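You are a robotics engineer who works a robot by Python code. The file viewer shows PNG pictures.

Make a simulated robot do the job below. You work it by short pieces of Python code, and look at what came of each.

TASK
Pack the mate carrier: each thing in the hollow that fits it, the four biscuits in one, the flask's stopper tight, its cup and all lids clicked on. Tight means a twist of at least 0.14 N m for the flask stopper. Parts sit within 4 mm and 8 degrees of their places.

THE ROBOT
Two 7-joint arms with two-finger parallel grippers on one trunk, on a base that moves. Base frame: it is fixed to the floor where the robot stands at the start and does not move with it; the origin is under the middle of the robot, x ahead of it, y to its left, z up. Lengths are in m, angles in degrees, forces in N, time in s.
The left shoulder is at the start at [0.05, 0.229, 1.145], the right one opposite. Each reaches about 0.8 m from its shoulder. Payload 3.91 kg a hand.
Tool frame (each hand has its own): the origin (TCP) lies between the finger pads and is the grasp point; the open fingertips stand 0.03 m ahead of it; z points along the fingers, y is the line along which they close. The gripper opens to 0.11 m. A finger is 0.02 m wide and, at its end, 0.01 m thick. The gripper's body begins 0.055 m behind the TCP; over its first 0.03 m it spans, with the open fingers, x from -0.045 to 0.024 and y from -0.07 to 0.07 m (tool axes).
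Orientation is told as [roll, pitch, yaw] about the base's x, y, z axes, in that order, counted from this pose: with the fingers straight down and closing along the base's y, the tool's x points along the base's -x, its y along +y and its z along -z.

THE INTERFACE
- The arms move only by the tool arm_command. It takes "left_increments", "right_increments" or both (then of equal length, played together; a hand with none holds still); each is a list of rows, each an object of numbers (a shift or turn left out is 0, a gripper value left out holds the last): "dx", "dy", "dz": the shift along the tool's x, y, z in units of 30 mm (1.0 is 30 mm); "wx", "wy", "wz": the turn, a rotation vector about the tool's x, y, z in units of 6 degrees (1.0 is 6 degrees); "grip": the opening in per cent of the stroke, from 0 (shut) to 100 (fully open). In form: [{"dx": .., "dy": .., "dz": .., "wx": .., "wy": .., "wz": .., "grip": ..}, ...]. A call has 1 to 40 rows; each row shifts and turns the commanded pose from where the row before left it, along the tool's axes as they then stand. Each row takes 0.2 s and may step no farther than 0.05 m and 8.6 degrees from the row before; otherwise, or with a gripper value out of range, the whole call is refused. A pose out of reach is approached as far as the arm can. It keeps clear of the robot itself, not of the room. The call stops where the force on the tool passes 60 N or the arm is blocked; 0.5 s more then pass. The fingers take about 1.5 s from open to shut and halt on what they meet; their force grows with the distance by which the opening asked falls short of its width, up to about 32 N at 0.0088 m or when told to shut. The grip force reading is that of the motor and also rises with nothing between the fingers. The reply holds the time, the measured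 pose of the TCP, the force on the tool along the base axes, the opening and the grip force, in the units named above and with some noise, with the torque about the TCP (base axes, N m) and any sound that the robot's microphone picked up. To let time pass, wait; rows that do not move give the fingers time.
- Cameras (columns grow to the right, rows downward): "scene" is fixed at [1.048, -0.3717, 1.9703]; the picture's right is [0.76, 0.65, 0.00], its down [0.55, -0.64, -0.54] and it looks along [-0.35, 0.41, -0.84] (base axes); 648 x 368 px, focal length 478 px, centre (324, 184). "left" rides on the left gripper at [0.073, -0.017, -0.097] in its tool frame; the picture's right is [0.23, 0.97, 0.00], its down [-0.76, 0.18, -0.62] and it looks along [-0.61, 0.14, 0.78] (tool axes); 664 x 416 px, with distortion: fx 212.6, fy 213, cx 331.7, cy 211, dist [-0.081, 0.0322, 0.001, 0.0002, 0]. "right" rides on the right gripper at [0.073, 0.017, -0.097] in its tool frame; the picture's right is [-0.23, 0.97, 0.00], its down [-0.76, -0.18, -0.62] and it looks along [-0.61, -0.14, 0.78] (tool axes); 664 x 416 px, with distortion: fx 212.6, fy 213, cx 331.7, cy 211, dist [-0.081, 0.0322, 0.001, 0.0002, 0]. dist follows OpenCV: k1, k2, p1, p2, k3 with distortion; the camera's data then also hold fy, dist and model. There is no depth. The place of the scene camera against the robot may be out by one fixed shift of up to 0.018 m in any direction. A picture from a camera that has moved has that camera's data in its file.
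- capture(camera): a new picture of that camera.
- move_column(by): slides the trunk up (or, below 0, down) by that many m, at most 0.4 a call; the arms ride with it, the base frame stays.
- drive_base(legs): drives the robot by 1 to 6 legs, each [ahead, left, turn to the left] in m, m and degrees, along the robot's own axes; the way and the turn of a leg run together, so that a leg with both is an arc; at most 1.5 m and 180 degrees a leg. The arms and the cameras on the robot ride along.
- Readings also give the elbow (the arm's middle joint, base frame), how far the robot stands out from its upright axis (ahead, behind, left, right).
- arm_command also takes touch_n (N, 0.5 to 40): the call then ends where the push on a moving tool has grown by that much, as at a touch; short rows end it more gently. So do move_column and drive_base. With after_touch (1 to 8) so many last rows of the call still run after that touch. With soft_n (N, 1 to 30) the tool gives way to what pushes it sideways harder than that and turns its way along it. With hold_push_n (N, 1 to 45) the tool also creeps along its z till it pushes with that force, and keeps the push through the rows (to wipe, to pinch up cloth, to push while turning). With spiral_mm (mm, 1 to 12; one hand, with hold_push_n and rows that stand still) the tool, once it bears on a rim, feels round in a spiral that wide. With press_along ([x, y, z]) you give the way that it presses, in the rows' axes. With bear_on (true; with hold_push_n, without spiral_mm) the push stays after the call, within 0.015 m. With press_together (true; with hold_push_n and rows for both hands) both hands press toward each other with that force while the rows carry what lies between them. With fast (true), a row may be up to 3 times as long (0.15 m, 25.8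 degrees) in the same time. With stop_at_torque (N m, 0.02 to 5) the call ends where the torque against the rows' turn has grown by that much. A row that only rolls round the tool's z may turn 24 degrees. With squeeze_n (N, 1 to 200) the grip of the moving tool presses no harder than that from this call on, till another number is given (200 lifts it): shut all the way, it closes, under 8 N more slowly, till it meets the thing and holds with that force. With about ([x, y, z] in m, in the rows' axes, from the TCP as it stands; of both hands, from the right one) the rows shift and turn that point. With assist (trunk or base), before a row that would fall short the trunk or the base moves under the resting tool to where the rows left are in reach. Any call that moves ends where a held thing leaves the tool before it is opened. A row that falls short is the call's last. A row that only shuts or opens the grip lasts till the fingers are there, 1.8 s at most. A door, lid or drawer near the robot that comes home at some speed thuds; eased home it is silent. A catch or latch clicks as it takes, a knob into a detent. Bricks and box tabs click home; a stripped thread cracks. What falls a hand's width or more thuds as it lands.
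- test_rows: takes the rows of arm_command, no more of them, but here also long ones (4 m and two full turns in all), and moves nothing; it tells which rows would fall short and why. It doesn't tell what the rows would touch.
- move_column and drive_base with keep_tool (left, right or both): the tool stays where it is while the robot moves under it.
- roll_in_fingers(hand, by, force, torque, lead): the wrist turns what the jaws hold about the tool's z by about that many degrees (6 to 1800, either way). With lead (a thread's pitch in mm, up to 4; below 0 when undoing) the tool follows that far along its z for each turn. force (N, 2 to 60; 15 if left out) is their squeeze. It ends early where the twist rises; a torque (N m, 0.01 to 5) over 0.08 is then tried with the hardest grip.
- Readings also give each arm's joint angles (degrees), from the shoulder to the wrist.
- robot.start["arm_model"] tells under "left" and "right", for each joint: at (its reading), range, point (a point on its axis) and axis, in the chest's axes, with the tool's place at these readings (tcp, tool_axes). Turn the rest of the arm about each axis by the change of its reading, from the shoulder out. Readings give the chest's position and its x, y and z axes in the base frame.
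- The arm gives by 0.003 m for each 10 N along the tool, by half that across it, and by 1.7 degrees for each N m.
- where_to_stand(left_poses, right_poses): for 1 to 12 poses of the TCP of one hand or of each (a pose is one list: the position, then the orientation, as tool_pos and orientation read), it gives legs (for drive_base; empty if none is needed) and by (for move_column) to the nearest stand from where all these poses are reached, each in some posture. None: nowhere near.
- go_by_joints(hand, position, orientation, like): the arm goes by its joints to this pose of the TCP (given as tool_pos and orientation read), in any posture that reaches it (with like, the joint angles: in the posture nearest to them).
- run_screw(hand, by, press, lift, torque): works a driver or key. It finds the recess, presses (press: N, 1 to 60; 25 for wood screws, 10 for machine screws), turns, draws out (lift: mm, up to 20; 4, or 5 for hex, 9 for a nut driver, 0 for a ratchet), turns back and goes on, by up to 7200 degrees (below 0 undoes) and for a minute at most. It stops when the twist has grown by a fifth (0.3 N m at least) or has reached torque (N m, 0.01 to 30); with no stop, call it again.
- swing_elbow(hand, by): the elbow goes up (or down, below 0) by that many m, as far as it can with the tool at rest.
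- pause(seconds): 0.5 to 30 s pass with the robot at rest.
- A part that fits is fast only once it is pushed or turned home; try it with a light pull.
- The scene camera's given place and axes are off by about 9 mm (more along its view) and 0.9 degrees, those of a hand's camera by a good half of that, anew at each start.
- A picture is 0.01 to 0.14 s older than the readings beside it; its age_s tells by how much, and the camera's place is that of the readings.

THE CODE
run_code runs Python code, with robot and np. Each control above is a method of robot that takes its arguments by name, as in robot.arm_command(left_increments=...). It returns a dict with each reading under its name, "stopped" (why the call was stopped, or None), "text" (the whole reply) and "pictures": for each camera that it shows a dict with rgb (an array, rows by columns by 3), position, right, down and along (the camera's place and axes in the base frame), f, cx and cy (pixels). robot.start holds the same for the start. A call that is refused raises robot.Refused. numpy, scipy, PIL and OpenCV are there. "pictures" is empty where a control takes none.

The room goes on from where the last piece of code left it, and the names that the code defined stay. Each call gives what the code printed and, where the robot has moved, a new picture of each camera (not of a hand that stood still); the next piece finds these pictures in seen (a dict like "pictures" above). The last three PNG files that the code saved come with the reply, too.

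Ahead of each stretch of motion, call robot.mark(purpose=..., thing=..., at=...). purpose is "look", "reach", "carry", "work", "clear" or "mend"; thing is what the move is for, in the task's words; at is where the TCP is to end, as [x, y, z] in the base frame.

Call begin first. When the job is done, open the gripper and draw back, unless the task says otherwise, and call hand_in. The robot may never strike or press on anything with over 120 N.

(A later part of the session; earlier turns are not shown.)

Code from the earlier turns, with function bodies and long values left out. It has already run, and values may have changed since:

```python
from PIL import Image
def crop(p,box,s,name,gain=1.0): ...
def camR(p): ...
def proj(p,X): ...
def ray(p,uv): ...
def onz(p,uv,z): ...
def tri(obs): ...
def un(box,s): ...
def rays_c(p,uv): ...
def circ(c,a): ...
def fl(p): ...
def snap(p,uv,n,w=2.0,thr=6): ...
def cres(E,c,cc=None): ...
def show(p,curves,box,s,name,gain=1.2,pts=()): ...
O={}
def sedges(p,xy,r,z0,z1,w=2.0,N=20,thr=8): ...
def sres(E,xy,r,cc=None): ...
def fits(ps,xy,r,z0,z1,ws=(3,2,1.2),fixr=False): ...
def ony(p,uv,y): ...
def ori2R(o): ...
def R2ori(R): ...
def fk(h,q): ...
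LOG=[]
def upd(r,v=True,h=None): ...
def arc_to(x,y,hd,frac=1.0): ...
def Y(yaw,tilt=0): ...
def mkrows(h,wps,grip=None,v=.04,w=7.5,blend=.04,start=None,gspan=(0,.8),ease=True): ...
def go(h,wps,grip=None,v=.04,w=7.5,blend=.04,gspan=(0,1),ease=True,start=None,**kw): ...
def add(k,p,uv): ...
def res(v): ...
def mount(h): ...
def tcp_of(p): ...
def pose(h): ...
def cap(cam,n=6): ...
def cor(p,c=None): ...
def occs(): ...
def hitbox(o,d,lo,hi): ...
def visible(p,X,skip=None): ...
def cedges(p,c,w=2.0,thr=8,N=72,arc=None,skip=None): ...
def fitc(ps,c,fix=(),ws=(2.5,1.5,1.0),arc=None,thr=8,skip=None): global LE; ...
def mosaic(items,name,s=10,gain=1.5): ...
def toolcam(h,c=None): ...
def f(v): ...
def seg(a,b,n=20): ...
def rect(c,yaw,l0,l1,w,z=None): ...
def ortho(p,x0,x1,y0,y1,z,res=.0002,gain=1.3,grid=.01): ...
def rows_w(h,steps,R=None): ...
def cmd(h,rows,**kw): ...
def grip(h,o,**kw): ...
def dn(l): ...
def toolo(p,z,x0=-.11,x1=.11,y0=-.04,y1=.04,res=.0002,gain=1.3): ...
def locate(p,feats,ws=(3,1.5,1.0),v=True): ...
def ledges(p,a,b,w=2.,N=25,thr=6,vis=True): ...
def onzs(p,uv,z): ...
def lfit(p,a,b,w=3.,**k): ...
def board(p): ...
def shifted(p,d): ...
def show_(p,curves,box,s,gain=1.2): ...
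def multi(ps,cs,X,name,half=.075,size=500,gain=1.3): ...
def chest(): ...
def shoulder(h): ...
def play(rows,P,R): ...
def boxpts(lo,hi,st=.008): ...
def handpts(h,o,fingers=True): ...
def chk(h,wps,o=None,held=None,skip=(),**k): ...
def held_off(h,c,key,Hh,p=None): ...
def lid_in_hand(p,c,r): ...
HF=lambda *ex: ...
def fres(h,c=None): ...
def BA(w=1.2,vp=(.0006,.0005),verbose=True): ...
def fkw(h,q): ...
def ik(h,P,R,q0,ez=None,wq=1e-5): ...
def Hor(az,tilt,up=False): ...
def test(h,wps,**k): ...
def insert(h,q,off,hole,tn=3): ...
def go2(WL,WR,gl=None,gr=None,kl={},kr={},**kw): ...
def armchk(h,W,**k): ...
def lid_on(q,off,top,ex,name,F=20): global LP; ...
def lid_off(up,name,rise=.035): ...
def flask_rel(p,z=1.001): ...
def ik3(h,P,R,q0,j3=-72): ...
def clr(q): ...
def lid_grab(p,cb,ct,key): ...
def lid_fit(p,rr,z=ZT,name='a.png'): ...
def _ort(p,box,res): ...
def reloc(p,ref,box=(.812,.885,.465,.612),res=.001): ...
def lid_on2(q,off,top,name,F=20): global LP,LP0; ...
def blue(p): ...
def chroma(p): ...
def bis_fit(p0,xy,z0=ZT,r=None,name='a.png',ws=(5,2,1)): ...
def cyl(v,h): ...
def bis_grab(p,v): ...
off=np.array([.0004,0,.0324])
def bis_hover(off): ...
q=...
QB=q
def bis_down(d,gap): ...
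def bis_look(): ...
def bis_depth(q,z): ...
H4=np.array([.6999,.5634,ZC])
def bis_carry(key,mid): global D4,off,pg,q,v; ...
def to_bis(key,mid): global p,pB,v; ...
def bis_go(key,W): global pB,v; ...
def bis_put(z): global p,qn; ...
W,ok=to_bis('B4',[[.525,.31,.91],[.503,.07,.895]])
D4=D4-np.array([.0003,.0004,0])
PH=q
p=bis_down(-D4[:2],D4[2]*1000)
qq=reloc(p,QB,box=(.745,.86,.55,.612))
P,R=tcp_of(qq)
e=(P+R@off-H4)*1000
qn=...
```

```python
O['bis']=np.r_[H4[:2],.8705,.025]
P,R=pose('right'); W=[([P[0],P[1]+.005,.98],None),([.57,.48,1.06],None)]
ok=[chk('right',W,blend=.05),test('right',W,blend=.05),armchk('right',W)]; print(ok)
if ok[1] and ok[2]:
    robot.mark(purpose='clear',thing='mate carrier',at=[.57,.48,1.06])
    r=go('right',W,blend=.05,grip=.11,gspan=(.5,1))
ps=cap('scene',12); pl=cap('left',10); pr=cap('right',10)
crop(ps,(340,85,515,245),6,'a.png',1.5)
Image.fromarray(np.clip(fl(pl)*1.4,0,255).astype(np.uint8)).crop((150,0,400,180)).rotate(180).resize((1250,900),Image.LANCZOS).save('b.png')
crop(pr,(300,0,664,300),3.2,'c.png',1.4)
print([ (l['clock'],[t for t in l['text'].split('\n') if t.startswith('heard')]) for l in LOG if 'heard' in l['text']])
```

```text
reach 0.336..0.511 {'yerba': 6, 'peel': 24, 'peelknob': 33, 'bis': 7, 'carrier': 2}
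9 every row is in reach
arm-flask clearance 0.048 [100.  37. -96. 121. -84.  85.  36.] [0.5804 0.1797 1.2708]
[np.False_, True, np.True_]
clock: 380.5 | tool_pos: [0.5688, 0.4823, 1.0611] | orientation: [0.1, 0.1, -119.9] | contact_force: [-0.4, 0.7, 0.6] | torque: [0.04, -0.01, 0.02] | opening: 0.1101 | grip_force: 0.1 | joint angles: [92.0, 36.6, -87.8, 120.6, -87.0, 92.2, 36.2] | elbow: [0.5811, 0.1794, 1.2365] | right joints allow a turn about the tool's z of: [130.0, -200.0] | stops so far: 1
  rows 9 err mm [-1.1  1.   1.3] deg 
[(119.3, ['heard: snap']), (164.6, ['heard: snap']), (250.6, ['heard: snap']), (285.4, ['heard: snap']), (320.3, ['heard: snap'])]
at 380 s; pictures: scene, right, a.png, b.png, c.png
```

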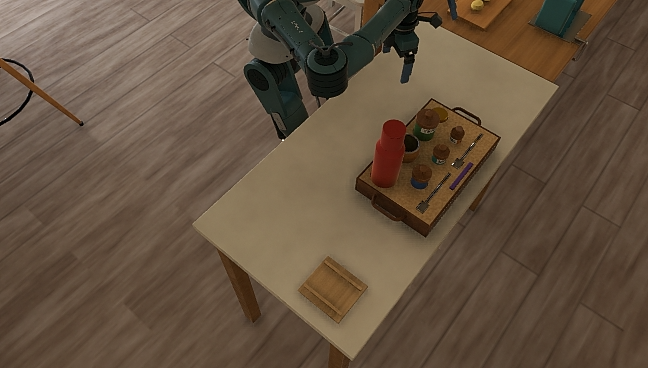

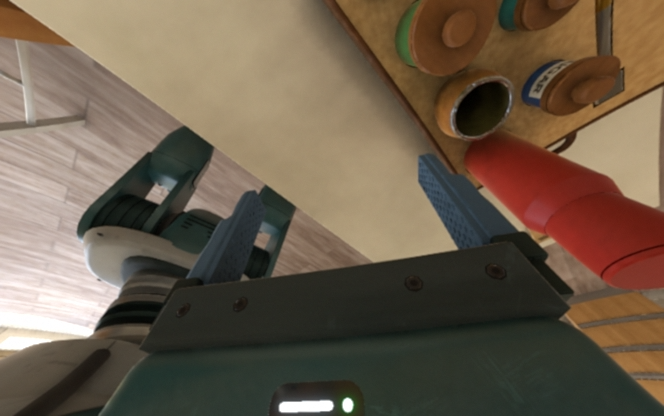

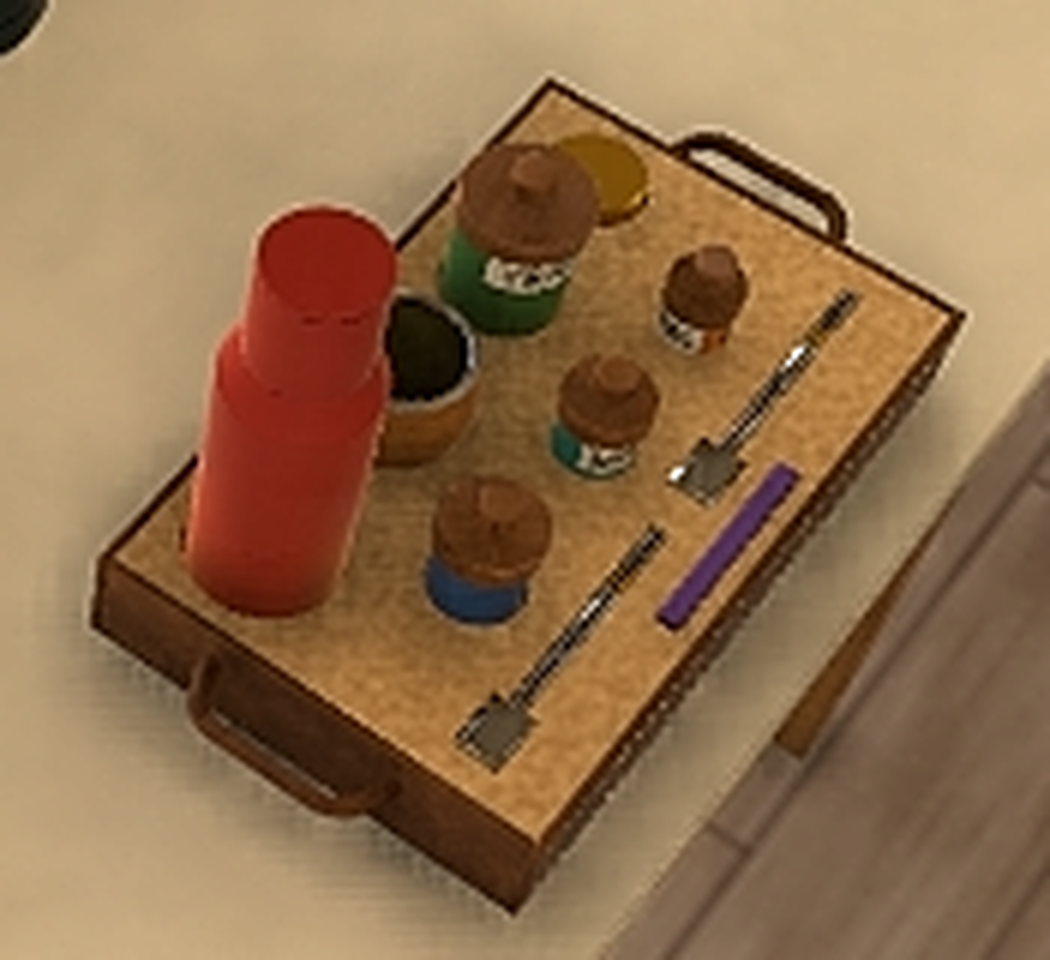

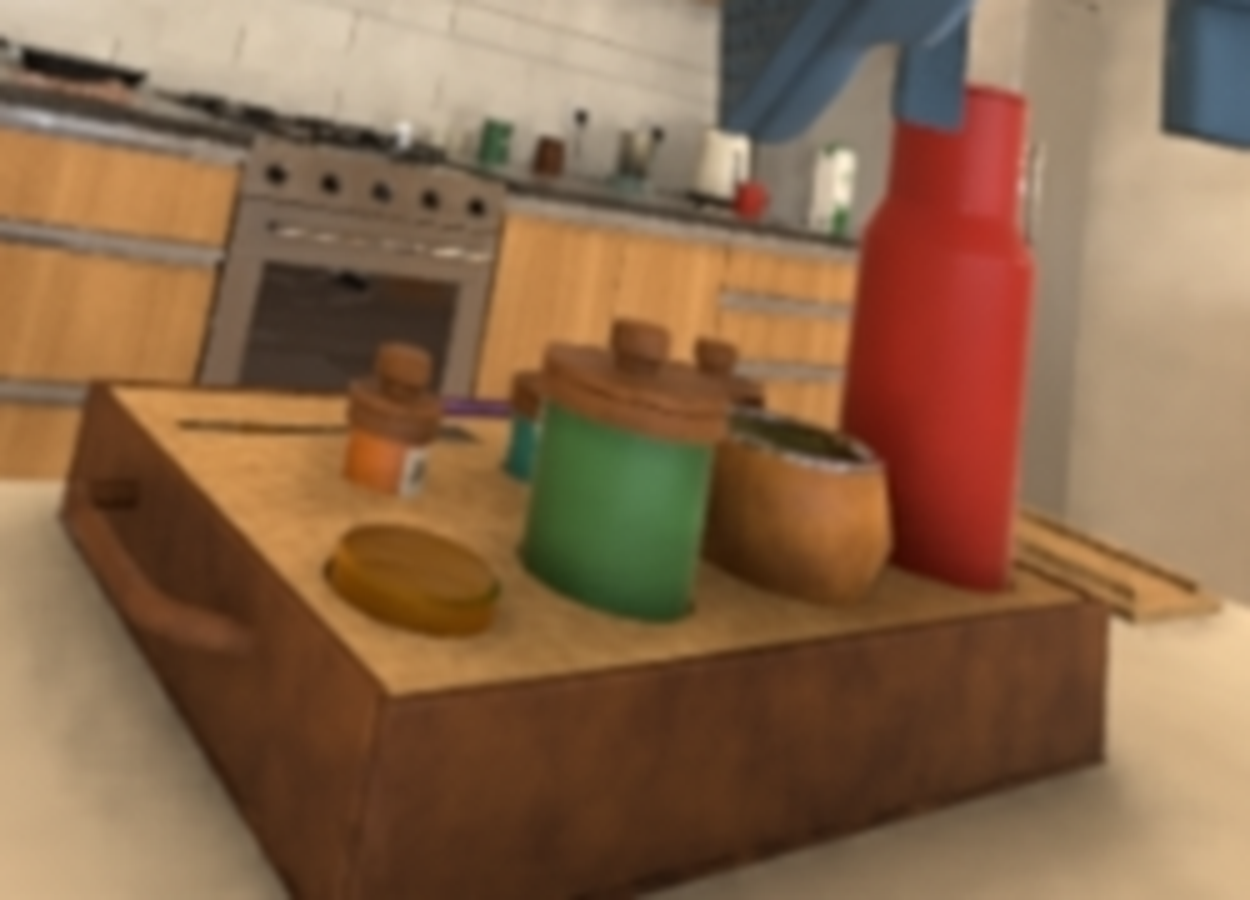

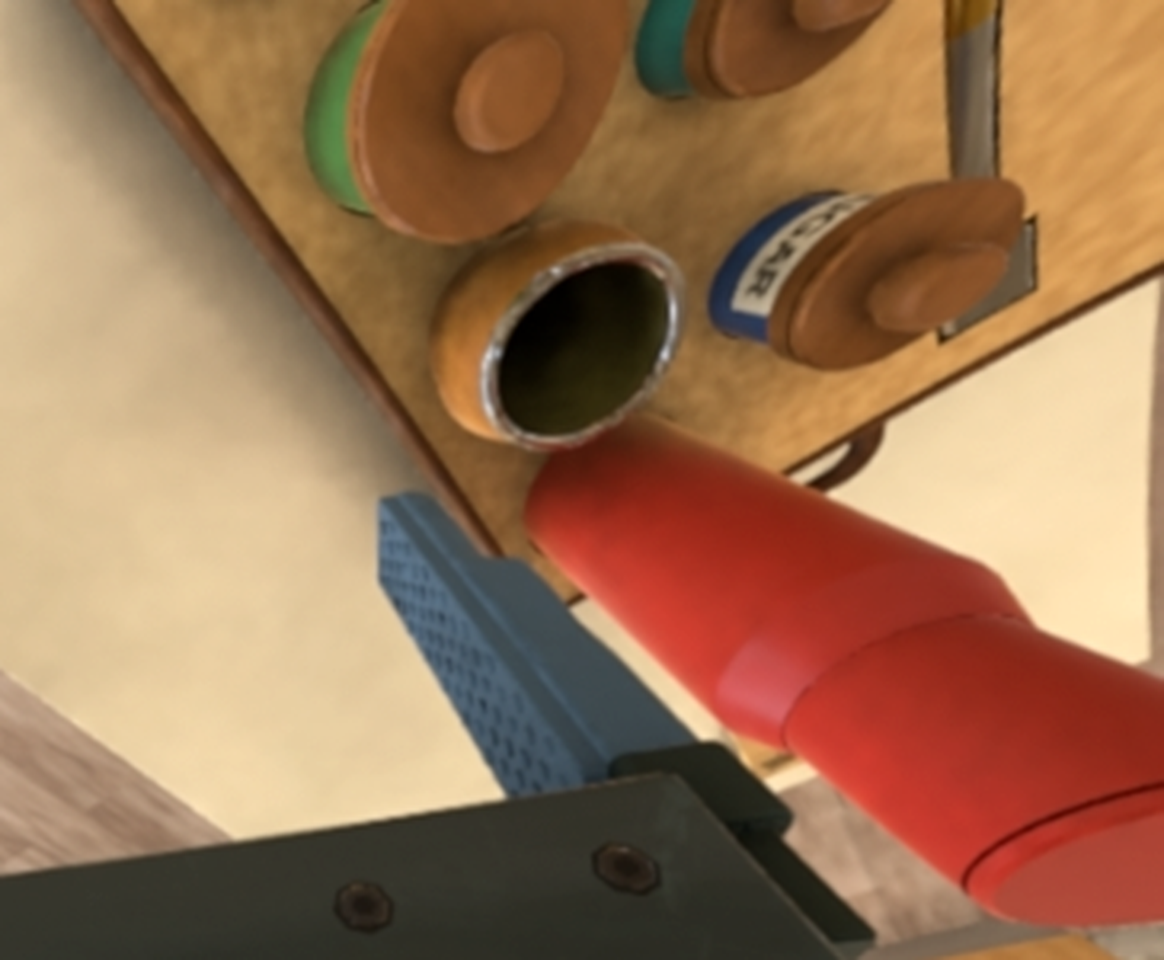

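Request:
hand_in()

```text
Handed in.
```

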